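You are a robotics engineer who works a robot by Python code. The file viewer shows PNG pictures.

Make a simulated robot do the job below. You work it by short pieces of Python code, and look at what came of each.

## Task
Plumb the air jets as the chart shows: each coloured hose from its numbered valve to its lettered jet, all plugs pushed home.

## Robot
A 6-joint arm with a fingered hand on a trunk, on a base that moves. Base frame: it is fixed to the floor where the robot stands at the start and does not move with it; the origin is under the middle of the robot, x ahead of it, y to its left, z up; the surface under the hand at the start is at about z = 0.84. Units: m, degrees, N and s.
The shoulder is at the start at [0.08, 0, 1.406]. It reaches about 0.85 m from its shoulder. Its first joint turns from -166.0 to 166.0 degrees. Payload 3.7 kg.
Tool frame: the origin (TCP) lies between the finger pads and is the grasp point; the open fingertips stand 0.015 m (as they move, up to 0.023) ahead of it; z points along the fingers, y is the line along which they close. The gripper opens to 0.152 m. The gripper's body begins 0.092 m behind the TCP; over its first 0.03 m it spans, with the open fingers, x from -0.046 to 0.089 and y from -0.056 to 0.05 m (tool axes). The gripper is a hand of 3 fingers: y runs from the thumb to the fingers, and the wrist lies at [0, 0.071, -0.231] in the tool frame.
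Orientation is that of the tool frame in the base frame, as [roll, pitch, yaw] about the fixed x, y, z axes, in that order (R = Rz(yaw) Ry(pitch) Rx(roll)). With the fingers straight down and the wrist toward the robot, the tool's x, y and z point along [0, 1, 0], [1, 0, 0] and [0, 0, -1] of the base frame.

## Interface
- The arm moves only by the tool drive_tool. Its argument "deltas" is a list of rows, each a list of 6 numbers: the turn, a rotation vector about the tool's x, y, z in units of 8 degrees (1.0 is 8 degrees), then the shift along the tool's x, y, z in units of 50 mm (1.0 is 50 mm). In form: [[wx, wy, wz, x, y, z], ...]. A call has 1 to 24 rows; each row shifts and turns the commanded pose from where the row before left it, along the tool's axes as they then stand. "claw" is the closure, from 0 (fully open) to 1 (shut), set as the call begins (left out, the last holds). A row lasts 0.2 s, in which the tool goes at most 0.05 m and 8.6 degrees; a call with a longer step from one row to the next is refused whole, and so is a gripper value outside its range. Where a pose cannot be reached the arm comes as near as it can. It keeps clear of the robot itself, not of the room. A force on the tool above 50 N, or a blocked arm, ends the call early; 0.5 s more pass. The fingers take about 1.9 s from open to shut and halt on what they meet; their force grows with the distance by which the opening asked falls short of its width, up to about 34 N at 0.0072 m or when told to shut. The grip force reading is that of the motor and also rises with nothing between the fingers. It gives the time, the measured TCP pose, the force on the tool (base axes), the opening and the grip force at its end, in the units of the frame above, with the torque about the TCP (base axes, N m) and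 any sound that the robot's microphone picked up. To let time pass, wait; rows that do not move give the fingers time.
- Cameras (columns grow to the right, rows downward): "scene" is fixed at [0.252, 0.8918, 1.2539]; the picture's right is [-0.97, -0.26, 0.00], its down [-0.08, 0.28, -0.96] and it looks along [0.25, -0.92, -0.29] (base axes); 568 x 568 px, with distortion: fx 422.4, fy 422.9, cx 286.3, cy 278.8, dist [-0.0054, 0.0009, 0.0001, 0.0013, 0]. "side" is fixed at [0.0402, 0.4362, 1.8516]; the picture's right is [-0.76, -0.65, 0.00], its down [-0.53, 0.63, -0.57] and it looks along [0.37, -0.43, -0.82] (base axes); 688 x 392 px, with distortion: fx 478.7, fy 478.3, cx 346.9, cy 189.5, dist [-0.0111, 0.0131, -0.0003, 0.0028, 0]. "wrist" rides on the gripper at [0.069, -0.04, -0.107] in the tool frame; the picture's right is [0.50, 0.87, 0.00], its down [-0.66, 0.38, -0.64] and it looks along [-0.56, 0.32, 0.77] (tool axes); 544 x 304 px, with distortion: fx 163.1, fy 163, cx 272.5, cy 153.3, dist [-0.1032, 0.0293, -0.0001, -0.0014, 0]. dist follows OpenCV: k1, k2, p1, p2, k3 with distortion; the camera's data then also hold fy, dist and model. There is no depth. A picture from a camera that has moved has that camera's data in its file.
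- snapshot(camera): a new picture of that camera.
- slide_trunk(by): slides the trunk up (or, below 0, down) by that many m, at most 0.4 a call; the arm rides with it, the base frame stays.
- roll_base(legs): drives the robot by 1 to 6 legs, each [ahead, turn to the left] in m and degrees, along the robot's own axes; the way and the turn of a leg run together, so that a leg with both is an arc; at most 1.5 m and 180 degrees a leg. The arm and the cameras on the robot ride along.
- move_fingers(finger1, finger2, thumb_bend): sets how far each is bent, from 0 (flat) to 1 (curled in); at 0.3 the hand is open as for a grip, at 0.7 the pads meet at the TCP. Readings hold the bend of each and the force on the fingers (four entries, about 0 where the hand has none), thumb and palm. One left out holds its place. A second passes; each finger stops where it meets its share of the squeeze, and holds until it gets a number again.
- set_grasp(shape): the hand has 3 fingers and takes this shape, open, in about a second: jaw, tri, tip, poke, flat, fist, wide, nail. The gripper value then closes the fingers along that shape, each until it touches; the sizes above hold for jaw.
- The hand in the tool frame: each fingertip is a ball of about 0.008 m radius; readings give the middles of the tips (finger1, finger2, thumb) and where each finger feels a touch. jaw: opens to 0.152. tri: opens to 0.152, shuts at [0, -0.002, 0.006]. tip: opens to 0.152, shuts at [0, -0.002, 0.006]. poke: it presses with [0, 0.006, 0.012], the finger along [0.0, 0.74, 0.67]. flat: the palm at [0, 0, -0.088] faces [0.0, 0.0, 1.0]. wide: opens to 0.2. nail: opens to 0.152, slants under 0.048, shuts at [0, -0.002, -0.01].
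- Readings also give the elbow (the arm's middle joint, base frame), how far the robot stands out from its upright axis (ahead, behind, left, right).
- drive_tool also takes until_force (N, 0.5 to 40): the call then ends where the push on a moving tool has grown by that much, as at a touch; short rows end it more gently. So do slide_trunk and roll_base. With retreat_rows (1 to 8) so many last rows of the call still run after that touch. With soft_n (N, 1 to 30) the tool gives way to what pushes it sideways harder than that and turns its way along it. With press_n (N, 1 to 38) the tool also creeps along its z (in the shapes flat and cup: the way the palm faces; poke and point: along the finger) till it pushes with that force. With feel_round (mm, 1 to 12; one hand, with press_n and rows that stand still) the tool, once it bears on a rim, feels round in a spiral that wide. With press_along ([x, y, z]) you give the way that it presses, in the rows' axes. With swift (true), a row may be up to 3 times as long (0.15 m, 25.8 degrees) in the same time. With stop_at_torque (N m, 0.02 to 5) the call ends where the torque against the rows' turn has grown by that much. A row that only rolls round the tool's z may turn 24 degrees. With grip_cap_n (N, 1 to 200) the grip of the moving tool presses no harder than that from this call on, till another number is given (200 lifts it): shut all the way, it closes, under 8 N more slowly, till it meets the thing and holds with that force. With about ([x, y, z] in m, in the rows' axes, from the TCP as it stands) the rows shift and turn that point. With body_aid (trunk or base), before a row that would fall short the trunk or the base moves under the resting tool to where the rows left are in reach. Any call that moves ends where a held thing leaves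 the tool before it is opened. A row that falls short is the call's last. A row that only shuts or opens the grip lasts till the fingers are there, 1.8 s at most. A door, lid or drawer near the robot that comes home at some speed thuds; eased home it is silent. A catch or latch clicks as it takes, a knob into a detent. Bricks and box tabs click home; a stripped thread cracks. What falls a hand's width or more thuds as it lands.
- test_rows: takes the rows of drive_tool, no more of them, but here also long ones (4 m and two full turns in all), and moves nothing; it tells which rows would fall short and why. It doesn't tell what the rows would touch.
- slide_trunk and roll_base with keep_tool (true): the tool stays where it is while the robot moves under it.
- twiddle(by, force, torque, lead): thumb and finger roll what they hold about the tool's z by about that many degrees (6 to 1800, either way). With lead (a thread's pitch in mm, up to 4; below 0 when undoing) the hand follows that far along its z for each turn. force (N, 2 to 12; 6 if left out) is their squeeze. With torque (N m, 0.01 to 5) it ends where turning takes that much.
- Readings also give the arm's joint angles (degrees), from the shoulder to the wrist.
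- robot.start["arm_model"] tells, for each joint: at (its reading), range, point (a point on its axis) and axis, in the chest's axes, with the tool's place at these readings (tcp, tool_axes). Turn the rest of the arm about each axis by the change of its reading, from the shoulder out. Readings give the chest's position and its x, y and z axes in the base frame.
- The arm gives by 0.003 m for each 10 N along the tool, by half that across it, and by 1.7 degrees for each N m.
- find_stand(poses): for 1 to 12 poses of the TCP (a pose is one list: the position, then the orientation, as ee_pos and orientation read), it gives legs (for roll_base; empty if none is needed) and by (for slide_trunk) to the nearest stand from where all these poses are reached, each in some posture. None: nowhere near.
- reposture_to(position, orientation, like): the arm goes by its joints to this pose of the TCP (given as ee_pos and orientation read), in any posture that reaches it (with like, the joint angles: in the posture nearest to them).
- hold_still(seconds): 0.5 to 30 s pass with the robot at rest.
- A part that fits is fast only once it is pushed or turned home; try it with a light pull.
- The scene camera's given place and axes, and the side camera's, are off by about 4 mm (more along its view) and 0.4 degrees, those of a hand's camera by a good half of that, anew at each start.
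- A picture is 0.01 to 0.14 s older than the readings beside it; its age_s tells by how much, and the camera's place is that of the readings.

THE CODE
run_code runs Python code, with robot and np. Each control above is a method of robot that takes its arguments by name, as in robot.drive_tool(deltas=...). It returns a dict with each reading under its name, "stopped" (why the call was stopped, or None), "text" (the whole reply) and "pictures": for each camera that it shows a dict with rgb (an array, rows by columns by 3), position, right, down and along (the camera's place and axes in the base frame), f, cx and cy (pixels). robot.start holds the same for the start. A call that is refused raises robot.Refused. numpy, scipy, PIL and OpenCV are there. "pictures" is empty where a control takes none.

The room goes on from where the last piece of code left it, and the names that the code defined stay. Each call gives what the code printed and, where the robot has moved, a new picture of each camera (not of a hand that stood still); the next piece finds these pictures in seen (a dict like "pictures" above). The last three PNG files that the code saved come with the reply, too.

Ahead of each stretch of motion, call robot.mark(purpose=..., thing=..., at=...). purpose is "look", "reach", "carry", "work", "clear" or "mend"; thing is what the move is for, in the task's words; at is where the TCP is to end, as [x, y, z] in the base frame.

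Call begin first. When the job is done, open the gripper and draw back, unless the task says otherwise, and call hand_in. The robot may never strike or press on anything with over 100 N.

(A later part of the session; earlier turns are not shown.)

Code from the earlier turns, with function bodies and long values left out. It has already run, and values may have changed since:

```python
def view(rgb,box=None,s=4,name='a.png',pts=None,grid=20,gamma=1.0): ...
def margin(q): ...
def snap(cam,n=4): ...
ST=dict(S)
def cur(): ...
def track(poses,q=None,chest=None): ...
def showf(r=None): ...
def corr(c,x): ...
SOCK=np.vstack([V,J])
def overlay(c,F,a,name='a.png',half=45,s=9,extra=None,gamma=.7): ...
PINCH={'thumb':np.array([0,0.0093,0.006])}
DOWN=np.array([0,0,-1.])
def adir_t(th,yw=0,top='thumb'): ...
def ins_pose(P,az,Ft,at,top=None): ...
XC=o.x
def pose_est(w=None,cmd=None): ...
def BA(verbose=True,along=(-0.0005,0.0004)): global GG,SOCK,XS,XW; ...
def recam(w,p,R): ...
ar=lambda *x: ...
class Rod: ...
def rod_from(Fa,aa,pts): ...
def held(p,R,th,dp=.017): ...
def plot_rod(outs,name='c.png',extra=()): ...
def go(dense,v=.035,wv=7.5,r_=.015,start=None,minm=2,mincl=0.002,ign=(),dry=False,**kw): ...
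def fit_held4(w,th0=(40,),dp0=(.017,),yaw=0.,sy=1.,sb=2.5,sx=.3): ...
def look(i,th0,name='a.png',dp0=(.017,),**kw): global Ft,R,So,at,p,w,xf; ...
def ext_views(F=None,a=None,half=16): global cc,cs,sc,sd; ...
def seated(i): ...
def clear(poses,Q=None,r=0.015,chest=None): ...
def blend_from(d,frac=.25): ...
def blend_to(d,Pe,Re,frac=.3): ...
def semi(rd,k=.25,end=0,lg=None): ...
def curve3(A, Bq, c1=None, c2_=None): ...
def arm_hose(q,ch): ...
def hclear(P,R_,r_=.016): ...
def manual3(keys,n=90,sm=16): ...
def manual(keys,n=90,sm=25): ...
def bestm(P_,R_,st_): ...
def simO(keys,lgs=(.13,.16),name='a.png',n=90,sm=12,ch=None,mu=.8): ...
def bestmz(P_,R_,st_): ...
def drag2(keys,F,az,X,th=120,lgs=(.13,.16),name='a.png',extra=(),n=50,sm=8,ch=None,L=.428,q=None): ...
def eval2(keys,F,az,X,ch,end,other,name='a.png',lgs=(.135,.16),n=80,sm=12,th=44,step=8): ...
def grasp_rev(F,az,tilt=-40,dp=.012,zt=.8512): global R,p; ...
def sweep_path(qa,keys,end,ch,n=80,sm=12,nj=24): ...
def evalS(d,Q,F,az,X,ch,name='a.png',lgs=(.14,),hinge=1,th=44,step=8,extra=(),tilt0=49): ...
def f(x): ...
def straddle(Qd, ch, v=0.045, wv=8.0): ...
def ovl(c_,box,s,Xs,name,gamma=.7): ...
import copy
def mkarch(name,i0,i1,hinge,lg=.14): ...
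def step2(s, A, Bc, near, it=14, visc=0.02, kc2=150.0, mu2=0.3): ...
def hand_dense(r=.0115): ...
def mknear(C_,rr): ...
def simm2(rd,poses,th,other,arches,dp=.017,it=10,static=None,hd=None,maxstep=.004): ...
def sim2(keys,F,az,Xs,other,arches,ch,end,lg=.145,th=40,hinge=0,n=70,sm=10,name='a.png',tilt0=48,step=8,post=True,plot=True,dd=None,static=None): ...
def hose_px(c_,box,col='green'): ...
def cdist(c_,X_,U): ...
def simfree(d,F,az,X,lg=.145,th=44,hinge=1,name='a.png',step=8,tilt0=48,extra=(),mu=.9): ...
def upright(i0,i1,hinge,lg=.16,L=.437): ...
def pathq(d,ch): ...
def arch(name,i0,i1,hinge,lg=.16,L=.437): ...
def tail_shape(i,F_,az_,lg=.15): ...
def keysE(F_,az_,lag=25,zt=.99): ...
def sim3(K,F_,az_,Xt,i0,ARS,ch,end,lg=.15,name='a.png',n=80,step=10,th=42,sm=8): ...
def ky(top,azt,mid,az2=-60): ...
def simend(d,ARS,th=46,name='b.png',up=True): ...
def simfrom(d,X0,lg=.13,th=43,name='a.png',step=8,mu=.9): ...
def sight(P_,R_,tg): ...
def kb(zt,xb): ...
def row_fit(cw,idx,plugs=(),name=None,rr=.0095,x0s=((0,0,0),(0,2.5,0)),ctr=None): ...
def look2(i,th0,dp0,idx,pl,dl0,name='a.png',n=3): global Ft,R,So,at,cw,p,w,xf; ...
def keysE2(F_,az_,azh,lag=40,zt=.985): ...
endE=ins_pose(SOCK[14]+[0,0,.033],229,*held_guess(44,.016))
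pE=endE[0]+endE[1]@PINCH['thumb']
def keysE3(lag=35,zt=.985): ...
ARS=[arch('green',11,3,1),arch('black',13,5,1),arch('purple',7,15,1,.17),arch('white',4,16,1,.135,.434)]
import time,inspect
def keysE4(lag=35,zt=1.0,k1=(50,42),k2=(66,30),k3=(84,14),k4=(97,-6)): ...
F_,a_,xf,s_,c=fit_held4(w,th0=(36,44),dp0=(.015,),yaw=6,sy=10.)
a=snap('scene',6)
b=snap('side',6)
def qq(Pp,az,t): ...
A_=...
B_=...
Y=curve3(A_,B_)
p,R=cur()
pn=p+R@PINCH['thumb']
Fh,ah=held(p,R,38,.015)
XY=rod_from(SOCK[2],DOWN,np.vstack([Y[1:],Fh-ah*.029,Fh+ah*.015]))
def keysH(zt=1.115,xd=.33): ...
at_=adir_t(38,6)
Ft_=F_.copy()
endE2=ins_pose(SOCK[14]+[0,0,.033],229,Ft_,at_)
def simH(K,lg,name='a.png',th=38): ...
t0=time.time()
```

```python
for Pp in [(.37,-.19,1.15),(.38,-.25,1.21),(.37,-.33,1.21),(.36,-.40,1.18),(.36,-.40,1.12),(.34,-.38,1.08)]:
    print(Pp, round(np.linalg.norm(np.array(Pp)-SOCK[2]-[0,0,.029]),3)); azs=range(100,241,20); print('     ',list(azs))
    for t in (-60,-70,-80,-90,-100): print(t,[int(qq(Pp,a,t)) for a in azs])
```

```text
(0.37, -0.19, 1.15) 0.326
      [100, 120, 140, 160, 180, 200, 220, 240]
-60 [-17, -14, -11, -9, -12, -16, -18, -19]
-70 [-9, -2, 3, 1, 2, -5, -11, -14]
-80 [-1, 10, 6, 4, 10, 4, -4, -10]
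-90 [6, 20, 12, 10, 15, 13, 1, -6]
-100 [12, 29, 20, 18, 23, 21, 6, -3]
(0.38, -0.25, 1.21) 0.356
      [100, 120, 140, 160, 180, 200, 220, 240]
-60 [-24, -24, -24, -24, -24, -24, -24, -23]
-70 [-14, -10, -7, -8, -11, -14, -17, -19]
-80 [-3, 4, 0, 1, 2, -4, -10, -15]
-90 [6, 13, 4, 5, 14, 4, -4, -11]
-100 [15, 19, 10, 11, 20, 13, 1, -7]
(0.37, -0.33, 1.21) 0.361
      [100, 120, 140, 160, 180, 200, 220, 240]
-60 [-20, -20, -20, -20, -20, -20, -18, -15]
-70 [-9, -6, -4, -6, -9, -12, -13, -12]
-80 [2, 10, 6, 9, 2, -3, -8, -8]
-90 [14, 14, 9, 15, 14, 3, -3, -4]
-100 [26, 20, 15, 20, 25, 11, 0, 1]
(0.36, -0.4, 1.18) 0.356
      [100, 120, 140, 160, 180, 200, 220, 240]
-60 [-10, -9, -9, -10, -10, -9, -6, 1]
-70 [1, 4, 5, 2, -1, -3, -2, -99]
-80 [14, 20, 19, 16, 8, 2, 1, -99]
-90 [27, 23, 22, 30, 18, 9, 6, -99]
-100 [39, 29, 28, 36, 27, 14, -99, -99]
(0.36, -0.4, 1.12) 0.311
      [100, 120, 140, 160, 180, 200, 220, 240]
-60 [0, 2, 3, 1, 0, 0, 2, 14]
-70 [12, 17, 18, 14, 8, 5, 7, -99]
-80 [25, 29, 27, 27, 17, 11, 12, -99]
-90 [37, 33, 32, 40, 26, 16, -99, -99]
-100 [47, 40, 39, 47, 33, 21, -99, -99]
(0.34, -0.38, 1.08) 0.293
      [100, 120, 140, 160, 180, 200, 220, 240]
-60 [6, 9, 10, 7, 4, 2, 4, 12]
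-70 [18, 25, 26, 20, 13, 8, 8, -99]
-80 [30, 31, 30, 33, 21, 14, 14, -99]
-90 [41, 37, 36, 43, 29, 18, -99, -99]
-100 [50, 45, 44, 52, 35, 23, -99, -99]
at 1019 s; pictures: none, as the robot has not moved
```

```python
def keysH2(zt=1.19,yr=-.41,xd=.335):
    return [(pn,116,-46),(ar(.358,-.175,1.05),120,-62),(ar(.365,-.22,zt-.045),124,-78),(ar(.365,-.29,zt),132,-84),(ar(.36,-.36,zt),148,-82),(ar(.355,yr,zt-.04),170,-77),(ar(xd+.01,(yr-.39)/2,1.09),198,-68),(ar(xd,-.375,1.035),218,-54),(ar(xd+.003,-.364,.985),227,-44),(pE+[-.003,0,.025],229,-40),(pE,229,-38)]
for lg in (.12,.135,.15):
    dH,oH=simH(keysH2(),lg,name={.12:'a.png',.135:'b.png',.15:None}[lg])
```

```text
margins [ 8.  8.  9. 10. 12. 12.  9.  7.  9. 15. 16. 12.  8.  7.  9. 15. 22. 30.] q3min 62.31845302629798 {'jet': (0.038, 69, 0), 'plugs': (0.0184, 69, 0)} arm-hose 0.125
   [ 0.347 -0.148  0.973] mid [ 0.554 -0.14   0.959] n4 [38 15 18] [[0.46, -0.29, 1.07], [0.45, -0.36, 1.07], [0.45, -0.44, 1.07], [0.42, -0.27, 0.96]]
   [ 0.35  -0.159  1.017] mid [ 0.539 -0.141  0.951] n4 [28  3 27] [[0.46, -0.29, 1.07], [0.45, -0.36, 1.07], [0.45, -0.44, 1.07], [0.42, -0.27, 0.96]]
   [ 0.355 -0.177  1.069] mid [ 0.561 -0.177  1.064] n4 [41 27  5] [[0.46, -0.29, 1.07], [0.45, -0.36, 1.07], [0.45, -0.44, 1.07], [0.42, -0.27, 0.96]]
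   [ 0.358 -0.203  1.119] mid [ 0.561 -0.206  1.089] n4 [40 24 13] [[0.46, -0.29, 1.07], [0.45, -0.36, 1.07], [0.45, -0.44, 1.07], [0.42, -0.27, 0.96]]
   [ 0.36  -0.242  1.157] mid [ 0.558 -0.249  1.108] n4 [36 20 21] [[0.46, -0.29, 1.07], [0.45, -0.36, 1.07], [0.45, -0.44, 1.07], [0.42, -0.27, 0.96]]
   [ 0.358 -0.292  1.181] mid [ 0.488 -0.392  1.069] n4 [-5 -3 35] [[0.46, -0.29, 1.07], [0.45, -0.36, 1.07], [0.45, -0.44, 1.07], [0.42, -0.27, 0.96]]
   [ 0.353 -0.349  1.181] mid [ 0.497 -0.41   1.057] n4 [-4 -8 33] [[0.46, -0.29, 1.07], [0.45, -0.36, 1.07], [0.45, -0.44, 1.07], [0.42, -0.27, 0.96]]
   [ 0.347 -0.396  1.152] mid [ 0.513 -0.428  1.044] n4 [-8 -1 36] [[0.46, -0.29, 1.07], [0.45, -0.36, 1.07], [0.45, -0.44, 1.07], [0.42, -0.27, 0.96]]
   [ 0.34  -0.405  1.109] mid [ 0.529 -0.43   1.045] n4 [-23  13  33] [[0.46, -0.29, 1.07], [0.45, -0.36, 1.07], [0.45, -0.44, 1.07], [0.42, -0.27, 0.96]]
   [ 0.331 -0.393  1.062] mid [ 0.533 -0.424  1.051] n4 [-37  26  18] [[0.46, -0.29, 1.07], [0.45, -0.36, 1.07], [0.46, -0.43, 1.07], [0.42, -0.27, 0.96]]
   [ 0.329 -0.376  1.012] mid [ 0.529 -0.415  1.056] n4 [-41  32  -2] [[0.46, -0.29, 1.07], [0.45, -0.36, 1.07], [0.47, -0.41, 1.06], [0.42, -0.27, 0.96]]
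   [ 0.341 -0.367  0.96 ] mid [ 0.52  -0.406  1.058] n4 [-37  33 -18] [[0.46, -0.29, 1.07], [0.45, -0.36, 1.07], [0.47, -0.39, 1.06], [0.42, -0.27, 0.96]]
   [ 0.349 -0.365  0.908] mid [ 0.506 -0.404  1.045] n4 [-34  33 -25] [[0.46, -0.29, 1.07], [0.46, -0.35, 1.07], [0.5, -0.37, 1.04], [0.42, -0.27, 0.94]]
   [ 0.349 -0.365  0.891] mid [ 0.494 -0.398  1.043] n4 [-32  33 -28] [[0.46, -0.29, 1.07], [0.46, -0.34, 1.07], [0.51, -0.37, 1.03], [0.42, -0.27, 0.92]]
   [ 0.349 -0.365  0.891] mid [ 0.493 -0.399  1.043] n4 [-31  33 -29] [[0.46, -0.29, 1.07], [0.46, -0.34, 1.07], [0.51, -0.37, 1.03], [0.42, -0.27, 0.92]]
margins [ 8.  8.  9. 10. 12. 12.  9.  7.  9. 15. 16. 12.  8.  7.  9. 15. 22. 30.] q3min 62.31845302629798 {'jet': (0.038, 69, 0), 'plugs': (0.0184, 69, 0)} arm-hose 0.125
   [ 0.347 -0.148  0.973] mid [ 0.544 -0.168  1.047] n4 [ 40  33 -12] [[0.46, -0.29, 1.07], [0.45, -0.36, 1.07], [0.45, -0.44, 1.07], [0.42, -0.27, 0.96]]
   [ 0.35  -0.159  1.017] mid [ 0.553 -0.178  1.061] n4 [41 32 -4] [[0.46, -0.29, 1.07], [0.45, -0.36, 1.07], [0.45, -0.44, 1.07], [0.42, -0.27, 0.96]]
   [ 0.355 -0.177  1.069] mid [ 0.558 -0.196  1.08 ] n4 [41 30  4] [[0.46, -0.29, 1.07], [0.45, -0.36, 1.07], [0.45, -0.44, 1.07], [0.42, -0.27, 0.96]]
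   [ 0.358 -0.203  1.119] mid [ 0.56  -0.223  1.098] n4 [39 26 14] [[0.46, -0.29, 1.07], [0.45, -0.36, 1.07], [0.45, -0.44, 1.07], [0.42, -0.27, 0.96]]
   [ 0.36  -0.242  1.157] mid [ 0.557 -0.27   1.113] n4 [32 21 25] [[0.46, -0.29, 1.07], [0.45, -0.36, 1.07], [0.45, -0.44, 1.07], [0.42, -0.27, 0.96]]
   [ 0.358 -0.292  1.181] mid [ 0.499 -0.385  1.08 ] n4 [-5  1 37] [[0.46, -0.29, 1.07], [0.45, -0.36, 1.07], [0.45, -0.44, 1.07], [0.42, -0.27, 0.96]]
   [ 0.353 -0.349  1.181] mid [ 0.513 -0.399  1.075] n4 [-4 -1 36] [[0.46, -0.29, 1.07], [0.45, -0.36, 1.07], [0.45, -0.44, 1.07], [0.42, -0.27, 0.96]]
   [ 0.347 -0.396  1.152] mid [ 0.526 -0.413  1.065] n4 [-9  5 38] [[0.46, -0.29, 1.07], [0.45, -0.36, 1.07], [0.45, -0.44, 1.07], [0.42, -0.27, 0.96]]
   [ 0.34  -0.405  1.109] mid [ 0.532 -0.422  1.054] n4 [-24  15  33] [[0.46, -0.29, 1.07], [0.45, -0.36, 1.07], [0.45, -0.44, 1.07], [0.42, -0.27, 0.96]]
   [ 0.331 -0.393  1.062] mid [ 0.534 -0.418  1.055] n4 [-37  27  17] [[0.46, -0.29, 1.07], [0.45, -0.36, 1.07], [0.45, -0.44, 1.07], [0.42, -0.27, 0.96]]
   [ 0.329 -0.376  1.012] mid [ 0.53  -0.41   1.056] n4 [-41  32  -1] [[0.46, -0.29, 1.07], [0.45, -0.36, 1.07], [0.45, -0.44, 1.07], [0.42, -0.27, 0.96]]
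   [ 0.341 -0.367  0.96 ] mid [ 0.521 -0.402  1.059] n4 [-37  33 -18] [[0.46, -0.29, 1.07], [0.45, -0.36, 1.07], [0.45, -0.45, 1.07], [0.42, -0.27, 0.96]]
   [ 0.349 -0.365  0.908] mid [ 0.497 -0.396  1.051] n4 [-31  32 -30] [[0.46, -0.29, 1.07], [0.45, -0.36, 1.07], [0.44, -0.47, 1.06], [0.42, -0.27, 0.94]]
   [ 0.349 -0.365  0.891] mid [ 0.495 -0.401  1.041] n4 [-31  33 -29] [[0.46, -0.29, 1.07], [0.46, -0.35, 1.07], [0.44, -0.48, 1.06], [0.42, -0.27, 0.92]]
   [ 0.349 -0.365  0.891] mid [ 0.493 -0.401  1.041] n4 [-31  32 -30] [[0.46, -0.29, 1.07], [0.46, -0.35, 1.07], [0.44, -0.48, 1.06], [0.42, -0.27, 0.92]]
margins [ 8.  8.  9. 10. 12. 12.  9.  7.  9. 15. 16. 12.  8.  7.  9. 15. 22. 30.] q3min 62.31845302629798 {'jet': (0.038, 69, 0), 'plugs': (0.0184, 69, 0)} arm-hose 0.125
   [ 0.347 -0.148  0.973] mid [ 0.536 -0.179  1.059] n4 [ 38  35 -15] [[0.46, -0.29, 1.07], [0.45, -0.36, 1.07], [0.45, -0.44, 1.07], [0.42, -0.27, 0.96]]
   [ 0.35  -0.159  1.017] mid [ 0.548 -0.189  1.072] n4 [39 35 -6] [[0.46, -0.29, 1.07], [0.45, -0.36, 1.07], [0.45, -0.44, 1.07], [0.42, -0.27, 0.96]]
   [ 0.355 -0.177  1.069] mid [ 0.556 -0.208  1.088] n4 [40 32  5] [[0.46, -0.29, 1.07], [0.45, -0.36, 1.07], [0.45, -0.44, 1.07], [0.42, -0.27, 0.96]]
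   [ 0.358 -0.203  1.119] mid [ 0.558 -0.237  1.104] n4 [37 28 16] [[0.46, -0.29, 1.07], [0.45, -0.36, 1.07], [0.45, -0.44, 1.07], [0.42, -0.27, 0.96]]
   [ 0.36  -0.242  1.157] mid [ 0.555 -0.276  1.114] n4 [31 22 26] [[0.46, -0.29, 1.07], [0.45, -0.36, 1.07], [0.45, -0.44, 1.07], [0.42, -0.27, 0.96]]
   [ 0.358 -0.292  1.181] mid [ 0.546 -0.322  1.114] n4 [22 15 34] [[0.46, -0.29, 1.07], [0.45, -0.36, 1.07], [0.45, -0.44, 1.07], [0.42, -0.27, 0.96]]
   [ 0.353 -0.349  1.181] mid [ 0.543 -0.333  1.111] n4 [21 14 35] [[0.46, -0.29, 1.07], [0.45, -0.36, 1.07], [0.45, -0.44, 1.07], [0.42, -0.27, 0.96]]
   [ 0.347 -0.396  1.152] mid [ 0.528 -0.303  1.112] n4 [30 22 28] [[0.46, -0.29, 1.07], [0.45, -0.36, 1.07], [0.45, -0.44, 1.07], [0.42, -0.27, 0.96]]
   [ 0.34  -0.405  1.109] mid [ 0.52  -0.299  1.109] n4 [19 37 30] [[0.46, -0.29, 1.07], [0.45, -0.36, 1.07], [0.45, -0.44, 1.07], [0.42, -0.27, 0.96]]
   [ 0.331 -0.393  1.062] mid [ 0.509 -0.286  1.104] n4 [ 8 52 21] [[0.46, -0.29, 1.07], [0.45, -0.36, 1.07], [0.45, -0.44, 1.07], [0.42, -0.27, 0.96]]
   [ 0.329 -0.376  1.012] mid [ 0.469 -0.231  1.068] n4 [21 51 12] [[0.46, -0.29, 1.07], [0.45, -0.36, 1.07], [0.45, -0.44, 1.07], [0.42, -0.27, 0.96]]
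   [ 0.341 -0.367  0.96 ] mid [ 0.457 -0.218  1.047] n4 [24 52  1] [[0.46, -0.29, 1.07], [0.45, -0.36, 1.07], [0.45, -0.45, 1.07], [0.42, -0.27, 0.96]]
   [ 0.349 -0.365  0.908] mid [ 0.436 -0.224  1.029] n4 [ 28  49 -10] [[0.46, -0.3, 1.07], [0.45, -0.36, 1.07], [0.44, -0.47, 1.06], [0.42, -0.27, 0.94]]
   [ 0.349 -0.365  0.891] mid [ 0.429 -0.223  1.017] n4 [ 29  48 -10] [[0.45, -0.31, 1.07], [0.45, -0.36, 1.07], [0.44, -0.48, 1.06], [0.42, -0.27, 0.92]]
   [ 0.349 -0.365  0.891] mid [ 0.43  -0.224  1.018] n4 [ 28  49 -10] [[0.45, -0.31, 1.07], [0.45, -0.36, 1.07], [0.44, -0.48, 1.06], [0.42, -0.27, 0.92]]
at 1019 s; pictures: a.png, b.png
```

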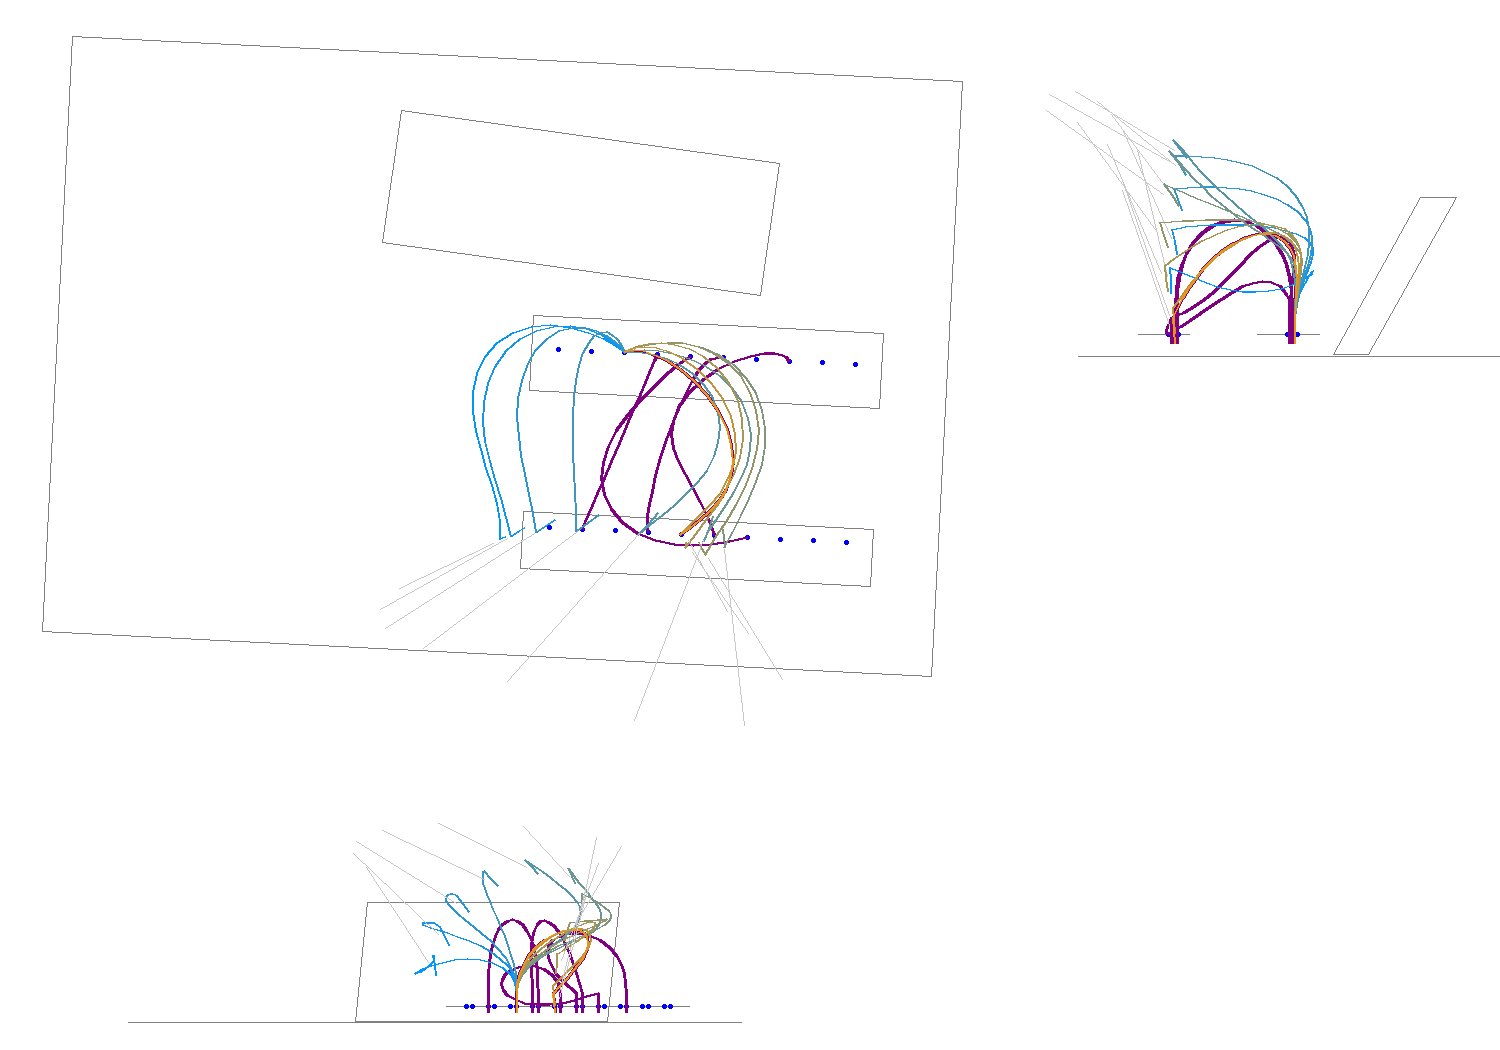

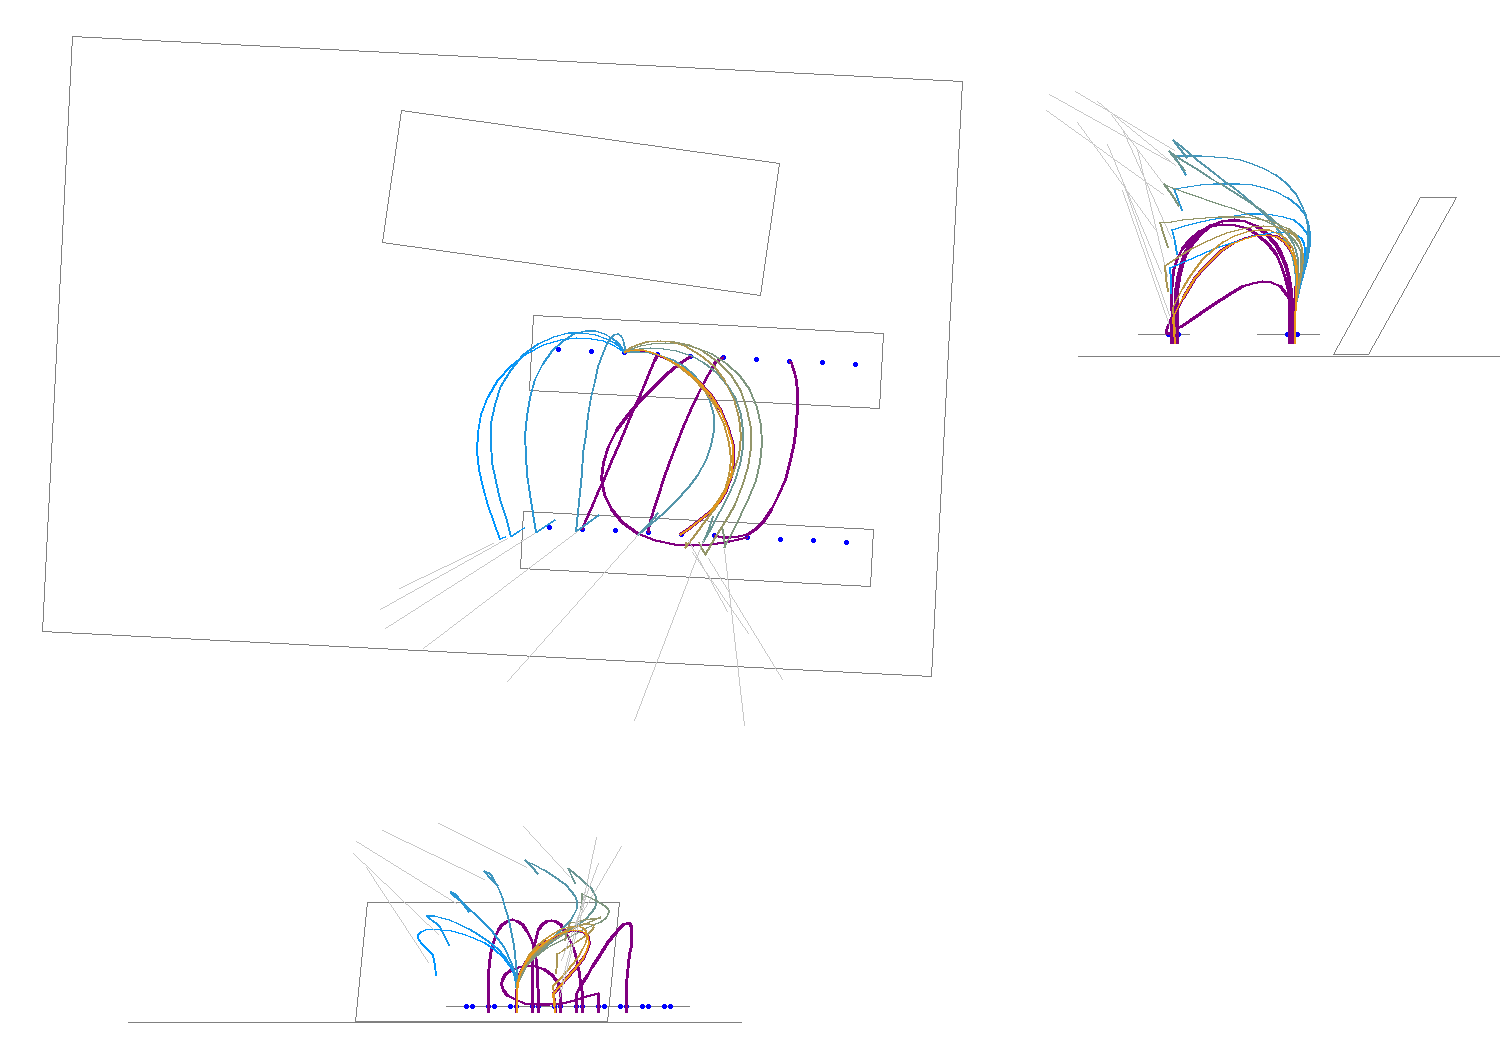

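```python
print([ (i,np.round(dH[i][0],3).tolist()) for i in (28,30,32,34)])
r=go(dH[:33],v=.025,wv=6.5)
showf()
a=snap('scene',3); b=snap('side',3); w=snap('wrist',3)
view(a['rgb'],(230,130,420,320),s=5,name='a.png',gamma=.7); view(b['rgb'],(300,0,540,220),s=5,name='b.png',gamma=.7)
```

```text
[(28, [0.359, -0.283, 1.179]), (30, [0.358, -0.301, 1.183]), (32, [0.356, -0.321, 1.183]), (34, [0.354, -0.34, 1.182])]
rows 13 margin 7.3 step 11.7 q3min 115 {} qend [ 62.  -5. 138.   2. -90.  -2.]
t 1021.8 stop None pos [0.3533, -0.3199, 1.1832] rpy [97.0, -0.1, 50.4] F [0.4, 0.3, -0.6] w 0.0375 ff 8.6 q [61.9, -5.5, 0.0, 138.5, 2.0, -90.0, -1.9] chest [-0.0513, -0.0592, 1.4721]
bend [0.67, 0.67, 1.0] forces [8.2, 8.6, 0.1, 0.0, 0.1, 0.0] tips [[0.0125, 0.0072, 0.0062], [-0.0113, 0.0063, 0.006], [0.0001, 0.0292, -0.0404]] {'touch': [[0.0067, 0.0075, 0.0067], [-0.0067, 0.0079, 0.0057], None]}
at 1022 s; pictures: scene, wrist, side, a.png, b.png
```

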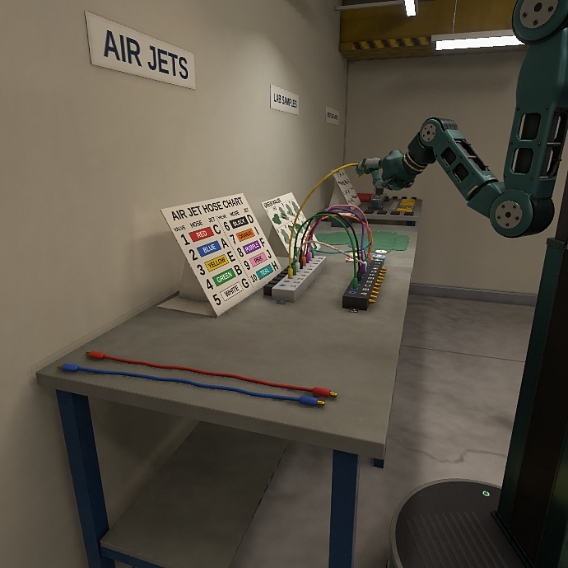

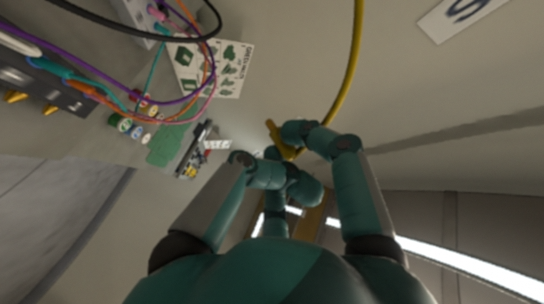

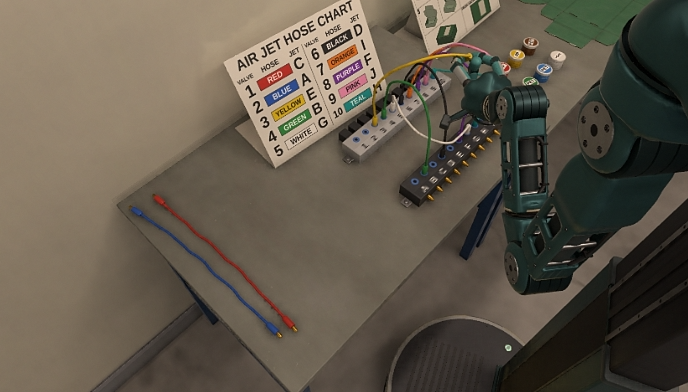

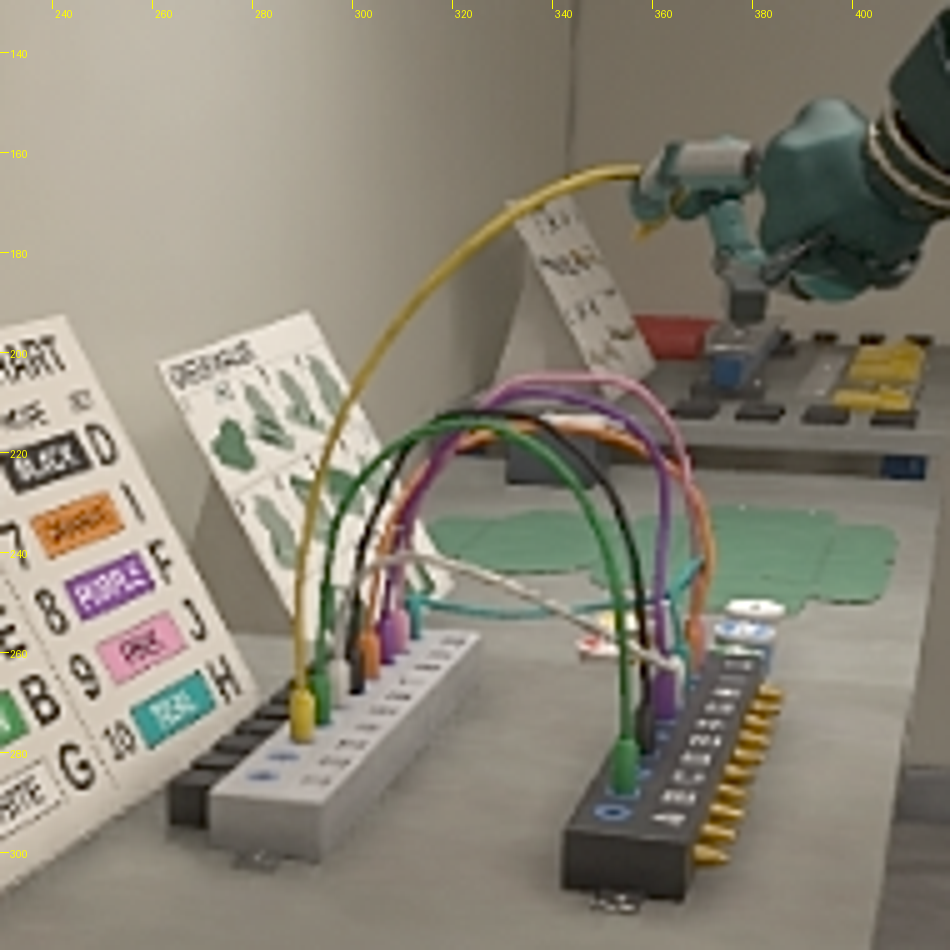

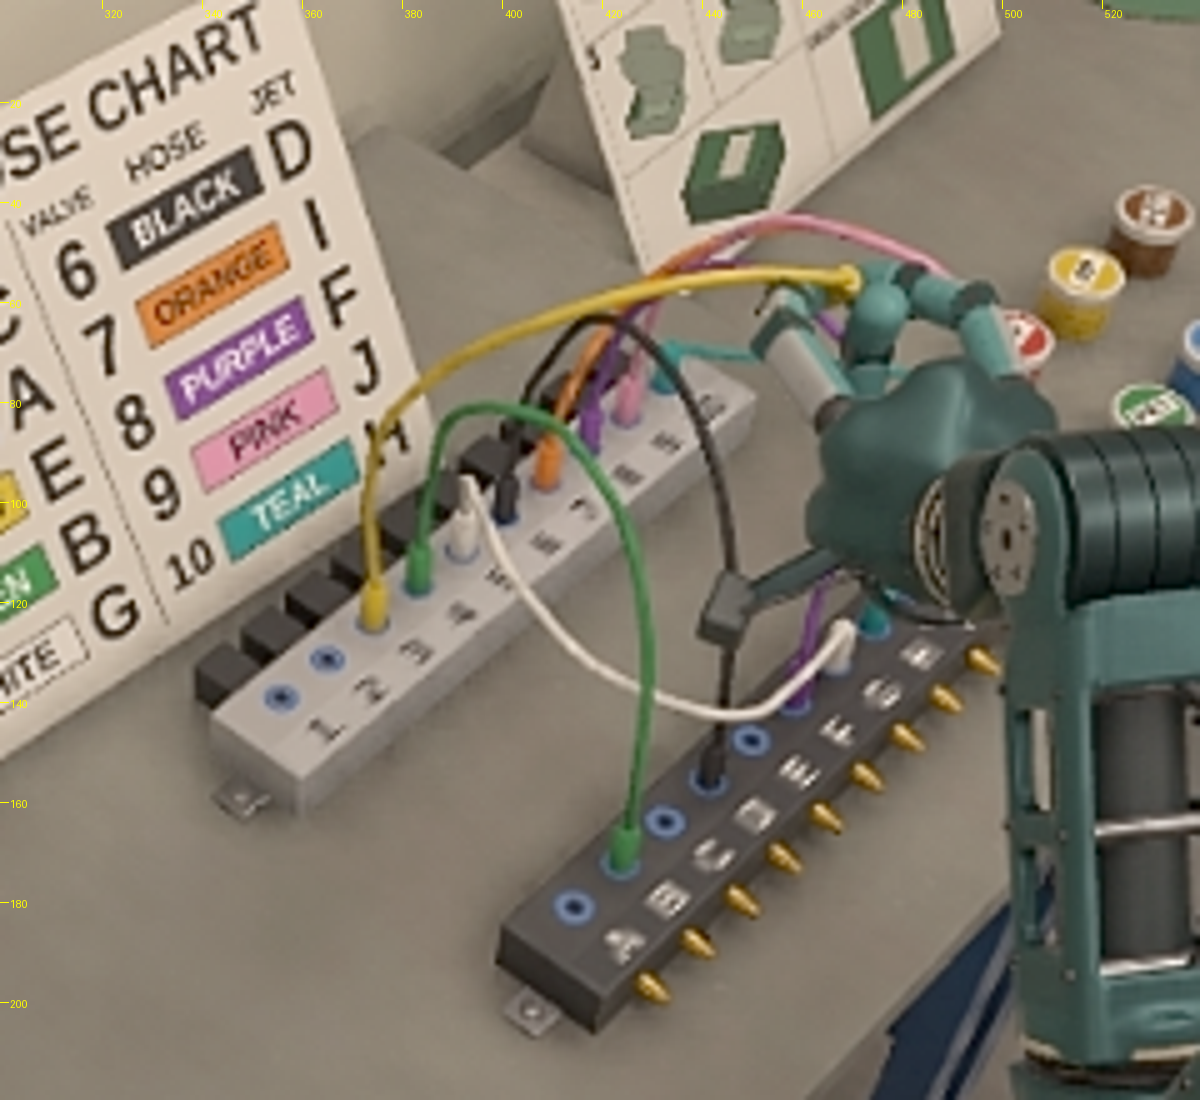

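```python
a=snap('scene',6); b=snap('side',6); w=snap('wrist',6); cs=corr(b,XS); cc=corr(a,XC)
A_=[(300+x/5,y/5) for x,y in [(372,570),(369,500),(385,420),(440,368),(520,328),(600,303),(700,280),(780,273),(845,275)]]
B_=[(230+x/5,130+y/5) for x,y in [(301,690),(300,600),(312,500),(345,410),(390,335),(450,262),(520,208),(580,180),(640,171),(680,175)]]
Y=curve3(A_,B_); print(np.round(Y,3))
p,R=pose_est(w)
for yw,sy in ((0,1.),(6,10.)):
    F_,a_,xf,s_,c=fit_held4(w,th0=(36,44),dp0=(.015,),yaw=yw,sy=sy); print(np.round(xf,1),s_)
overlay(c,F_,a_,'a.png',half=36,s=12,gamma=.55)
So=SOCK[14]; ext_views(p+R@F_,R@a_,half=14)
print(ST['touch'] if 'touch' in ST else '', np.round(p+R@(F_-a_*.029),3))
```

```text
[[ 0.557 -0.29   0.918]
 [ 0.551 -0.276  0.983]
 [ 0.52  -0.241  1.08 ]
 [ 0.505 -0.258  1.108]
 [ 0.461 -0.25   1.161]
 [ 0.429 -0.257  1.187]
 [ 0.399 -0.28   1.201]
 [ 0.375 -0.3    1.205]
 [ 0.355 -0.319  1.203]]
[34.5 16.4 -3.   0.3  0. ] 0.5566208504572755
[39.3 14.8 -2.4  5.  -0. ] 0.5630192251843926
[[0.0067, 0.0075, 0.0067], [-0.0067, 0.0079, 0.0057], None] [ 0.352 -0.32   1.201]
at 1022 s; pictures: a.png, b.png
```

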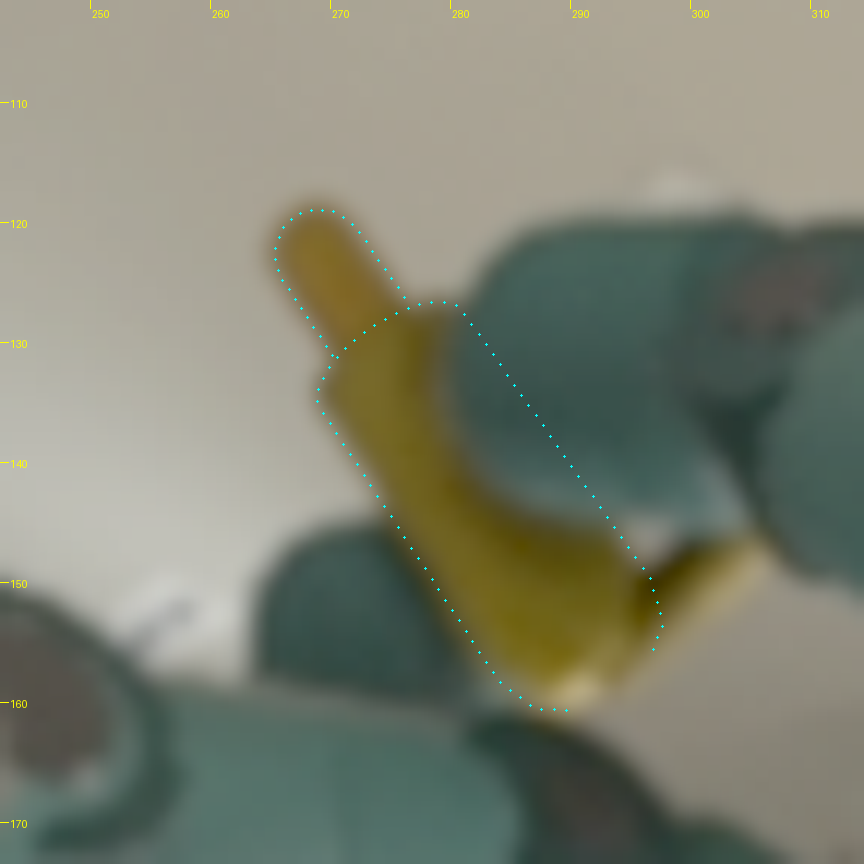

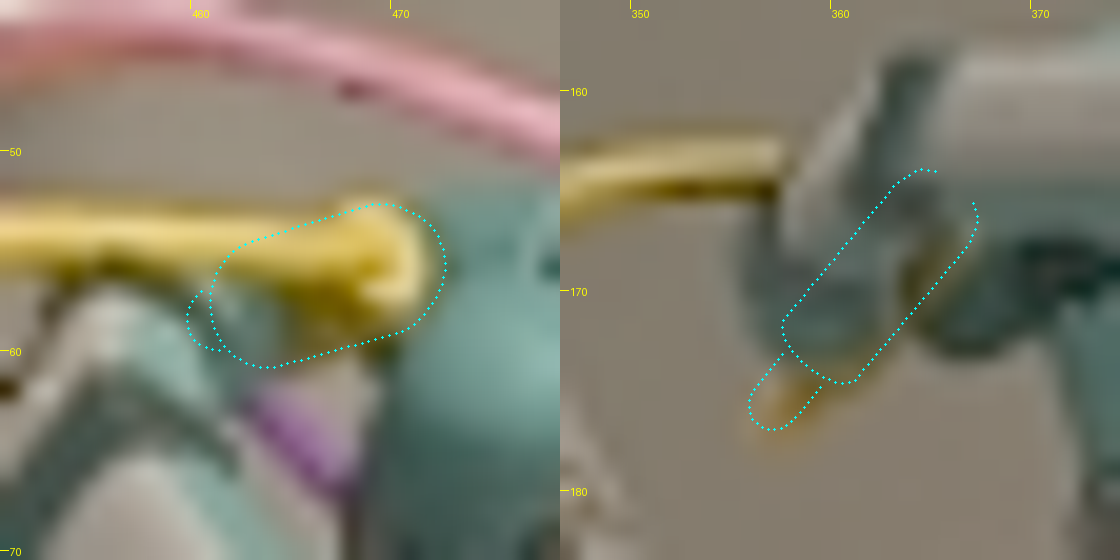

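```python
YAW=4.
F_,a_,xf,s_,c=fit_held4(w,th0=(38,),dp0=(.015,),yaw=YAW); print(np.round(xf,1))
Ft_,at_=F_.copy(),a_.copy(); endE2=ins_pose(SOCK[14]+[0,0,.034],229,Ft_,at_)
p,R=cur(); pn=p+R@PINCH['thumb']; pE2=endE2[0]+endE2[1]@PINCH['thumb']
K=[(pn,140.4,-83),(ar(.358,-.40,1.185),150,-82),(ar(.36,-.465,1.165),166,-78),(ar(.345,-.425,1.10),196,-69),(ar(.335,-.382,1.04),217,-55),(ar(.34,-.364,.988),227,-44),(pE2+[.002,0,.028],229,-40),(pE2,229,-38)]
dH=blend_to(blend_from(manual(K,n=70,sm=6),.15),*endE2,.25); Q=track(dH)
print(np.round([margin(x) for x in Q[::4]]),max(np.linalg.norm(x[0]+x[1]@(F_-a_*.029)-SOCK[2]-[0,0,.029]) for x in dH))
print([hclear(*x)[:2] for x in dH[::5]])
r=go(dH[:60],v=.022,wv=6.5)
showf()
a=snap('scene',3); b=snap('side',3); w=snap('wrist',3)
view(a['rgb'],(230,130,420,320),s=5,name='a.png',gamma=.7); view(b['rgb'],(300,0,540,220),s=5,name='b.png',gamma=.7); view(w['rgb'],(150,0,450,220),s=4,name='c.png',gamma=.6)
```

```text
[40.  15.2 -3.   4.4 -0.1]
[ 9. 12. 16. 21. 20. 18. 16. 13. 11.  9.  9.  9. 10. 12. 15. 20. 25. 31.] 0.3786778688744538
[(0.132, 31), (0.128, 31), (0.129, 31), (0.124, 0), (0.115, 0), (0.106, 0), (0.088, 0), (0.073, 0), (0.054, 12), (0.039, 12), (0.027, 14), (0.011, 15), (-0.001, 18), (-0.007, 19)]
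rows 19 margin 8.6 step 8.8 q3min 65 {} qend [  80.   32.   65.    5.  -96. -106.]
t 1026.0 stop None pos [0.3379, -0.3722, 0.9817] rpy [135.8, 1.5, 135.6] F [-0.4, -0.1, -0.7] w 0.0382 ff 8.6 q [80.2, 32.0, 0.0, 64.5, 4.5, -96.2, -105.9] chest [-0.0513, -0.0599, 1.4721]
bend [0.67, 0.68, 1.0] forces [8.5, 8.6, 0.1, 0.1, 0.0, 0.1] tips [[0.0125, 0.0072, 0.0062], [-0.0113, 0.0063, 0.006], [0.0007, 0.0286, -0.0411]] {'touch': [[0.0063, 0.0087, 0.0075], [-0.0059, 0.0085, 0.0061], None]}
at 1026 s; pictures: scene, wrist, side, a.png, b.png, c.png
```

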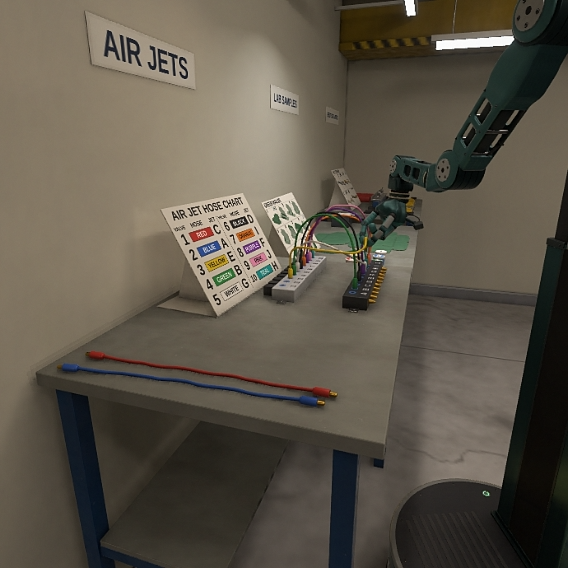

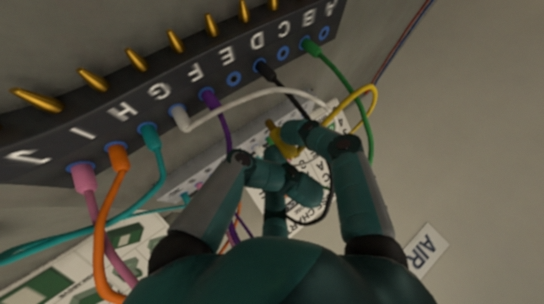

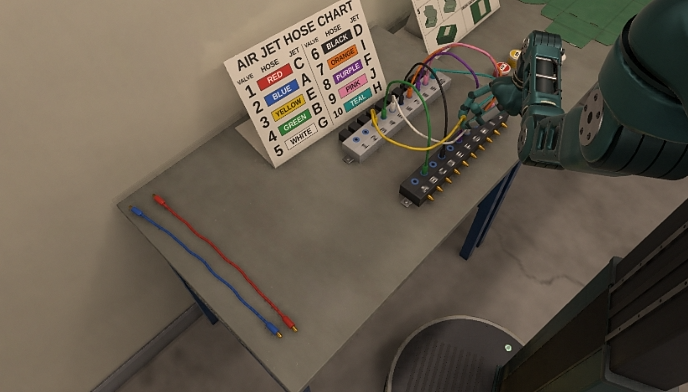

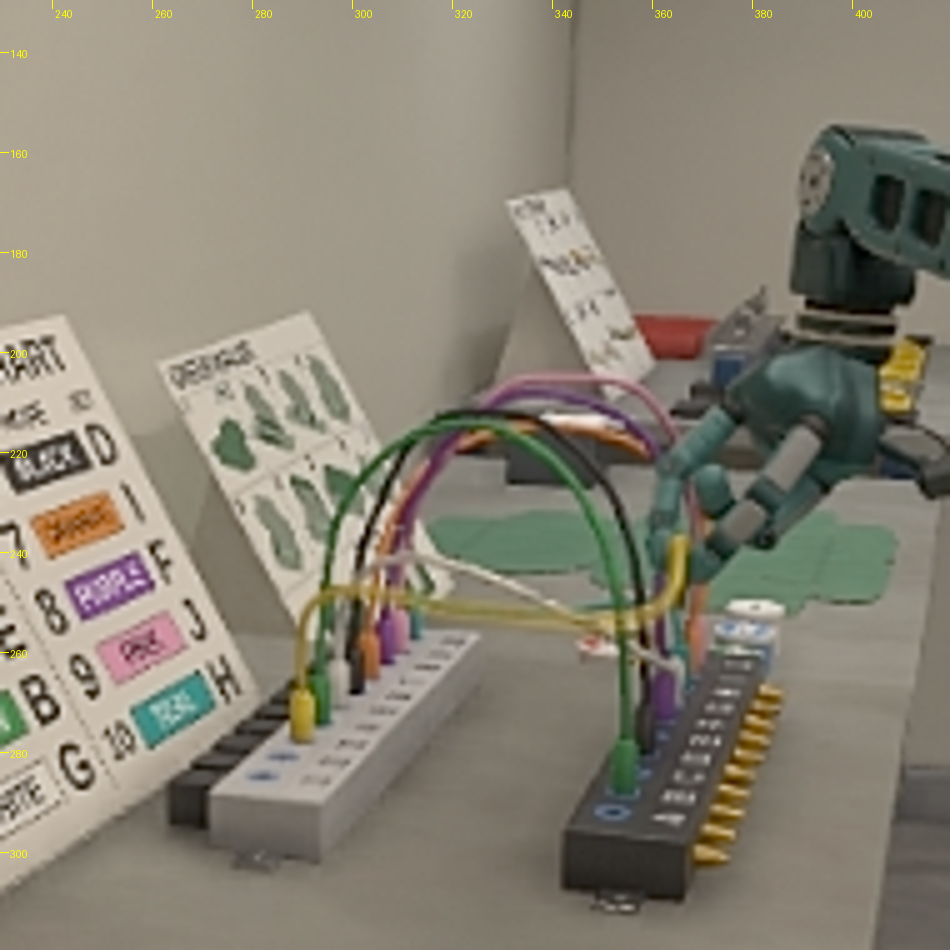

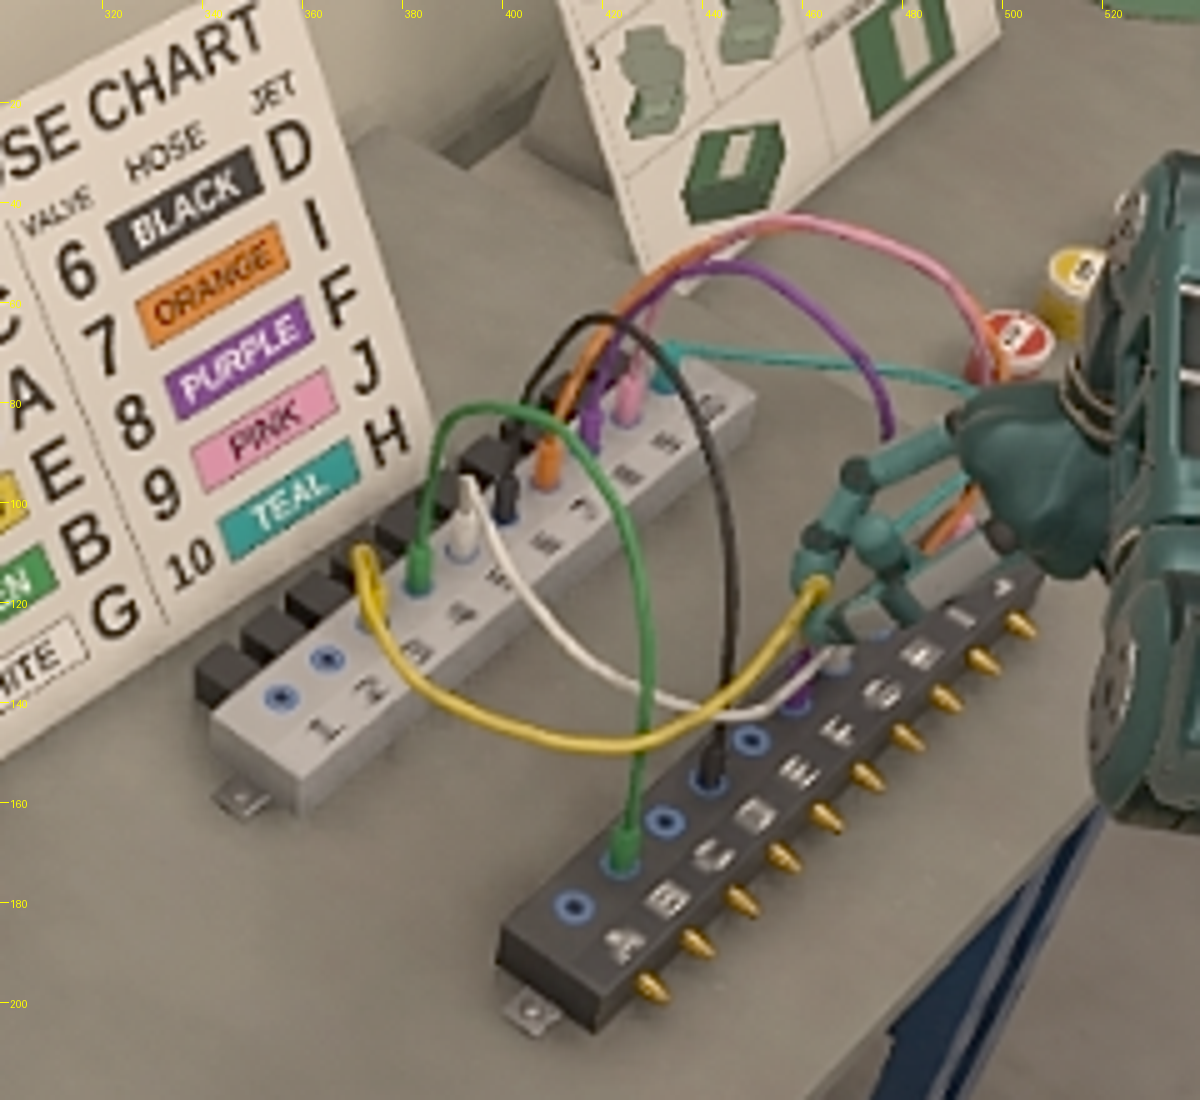

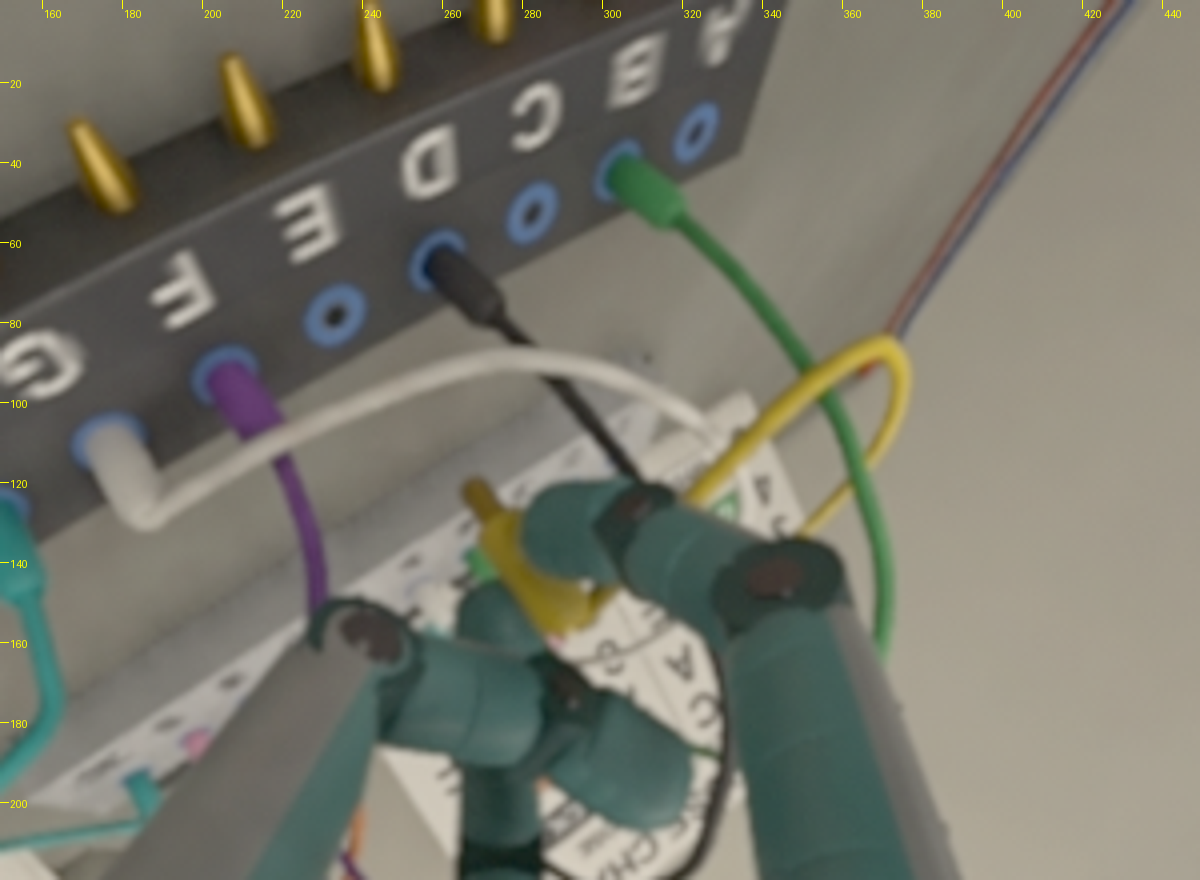

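```python
look(14,(34,42),dp0=(.015,.018))
F_,a_,x2,s_,c=fit_held4(w,th0=(36,44),dp0=(.015,.018),yaw=4,sy=10.); print(np.round(x2,1),s_)
cw=corr(recam(w,p,R),XW); dlE,s2=row_fit(cw,[12,14],[13,15],name='c.png',ctr=14); print(np.round(dlE*1000,1),s2)
ext_views(half=16)
```

```text
fit [42.6 14.7 -3.7  3.7  0. ] 0.57 rings [0.3 1.1 0.3] [('C', 0.9), ('E', 0.93)] | tip-socket mm [-11.3  -5.6  77.8] axis deg [-0.4  2.7]
[42.5 14.6 -3.8  3.3  0.1] 0.5732784857984
[1.8 1.9 2. ] 15.949720586194731
at 1026 s; pictures: a.png, c.png, b.png
```

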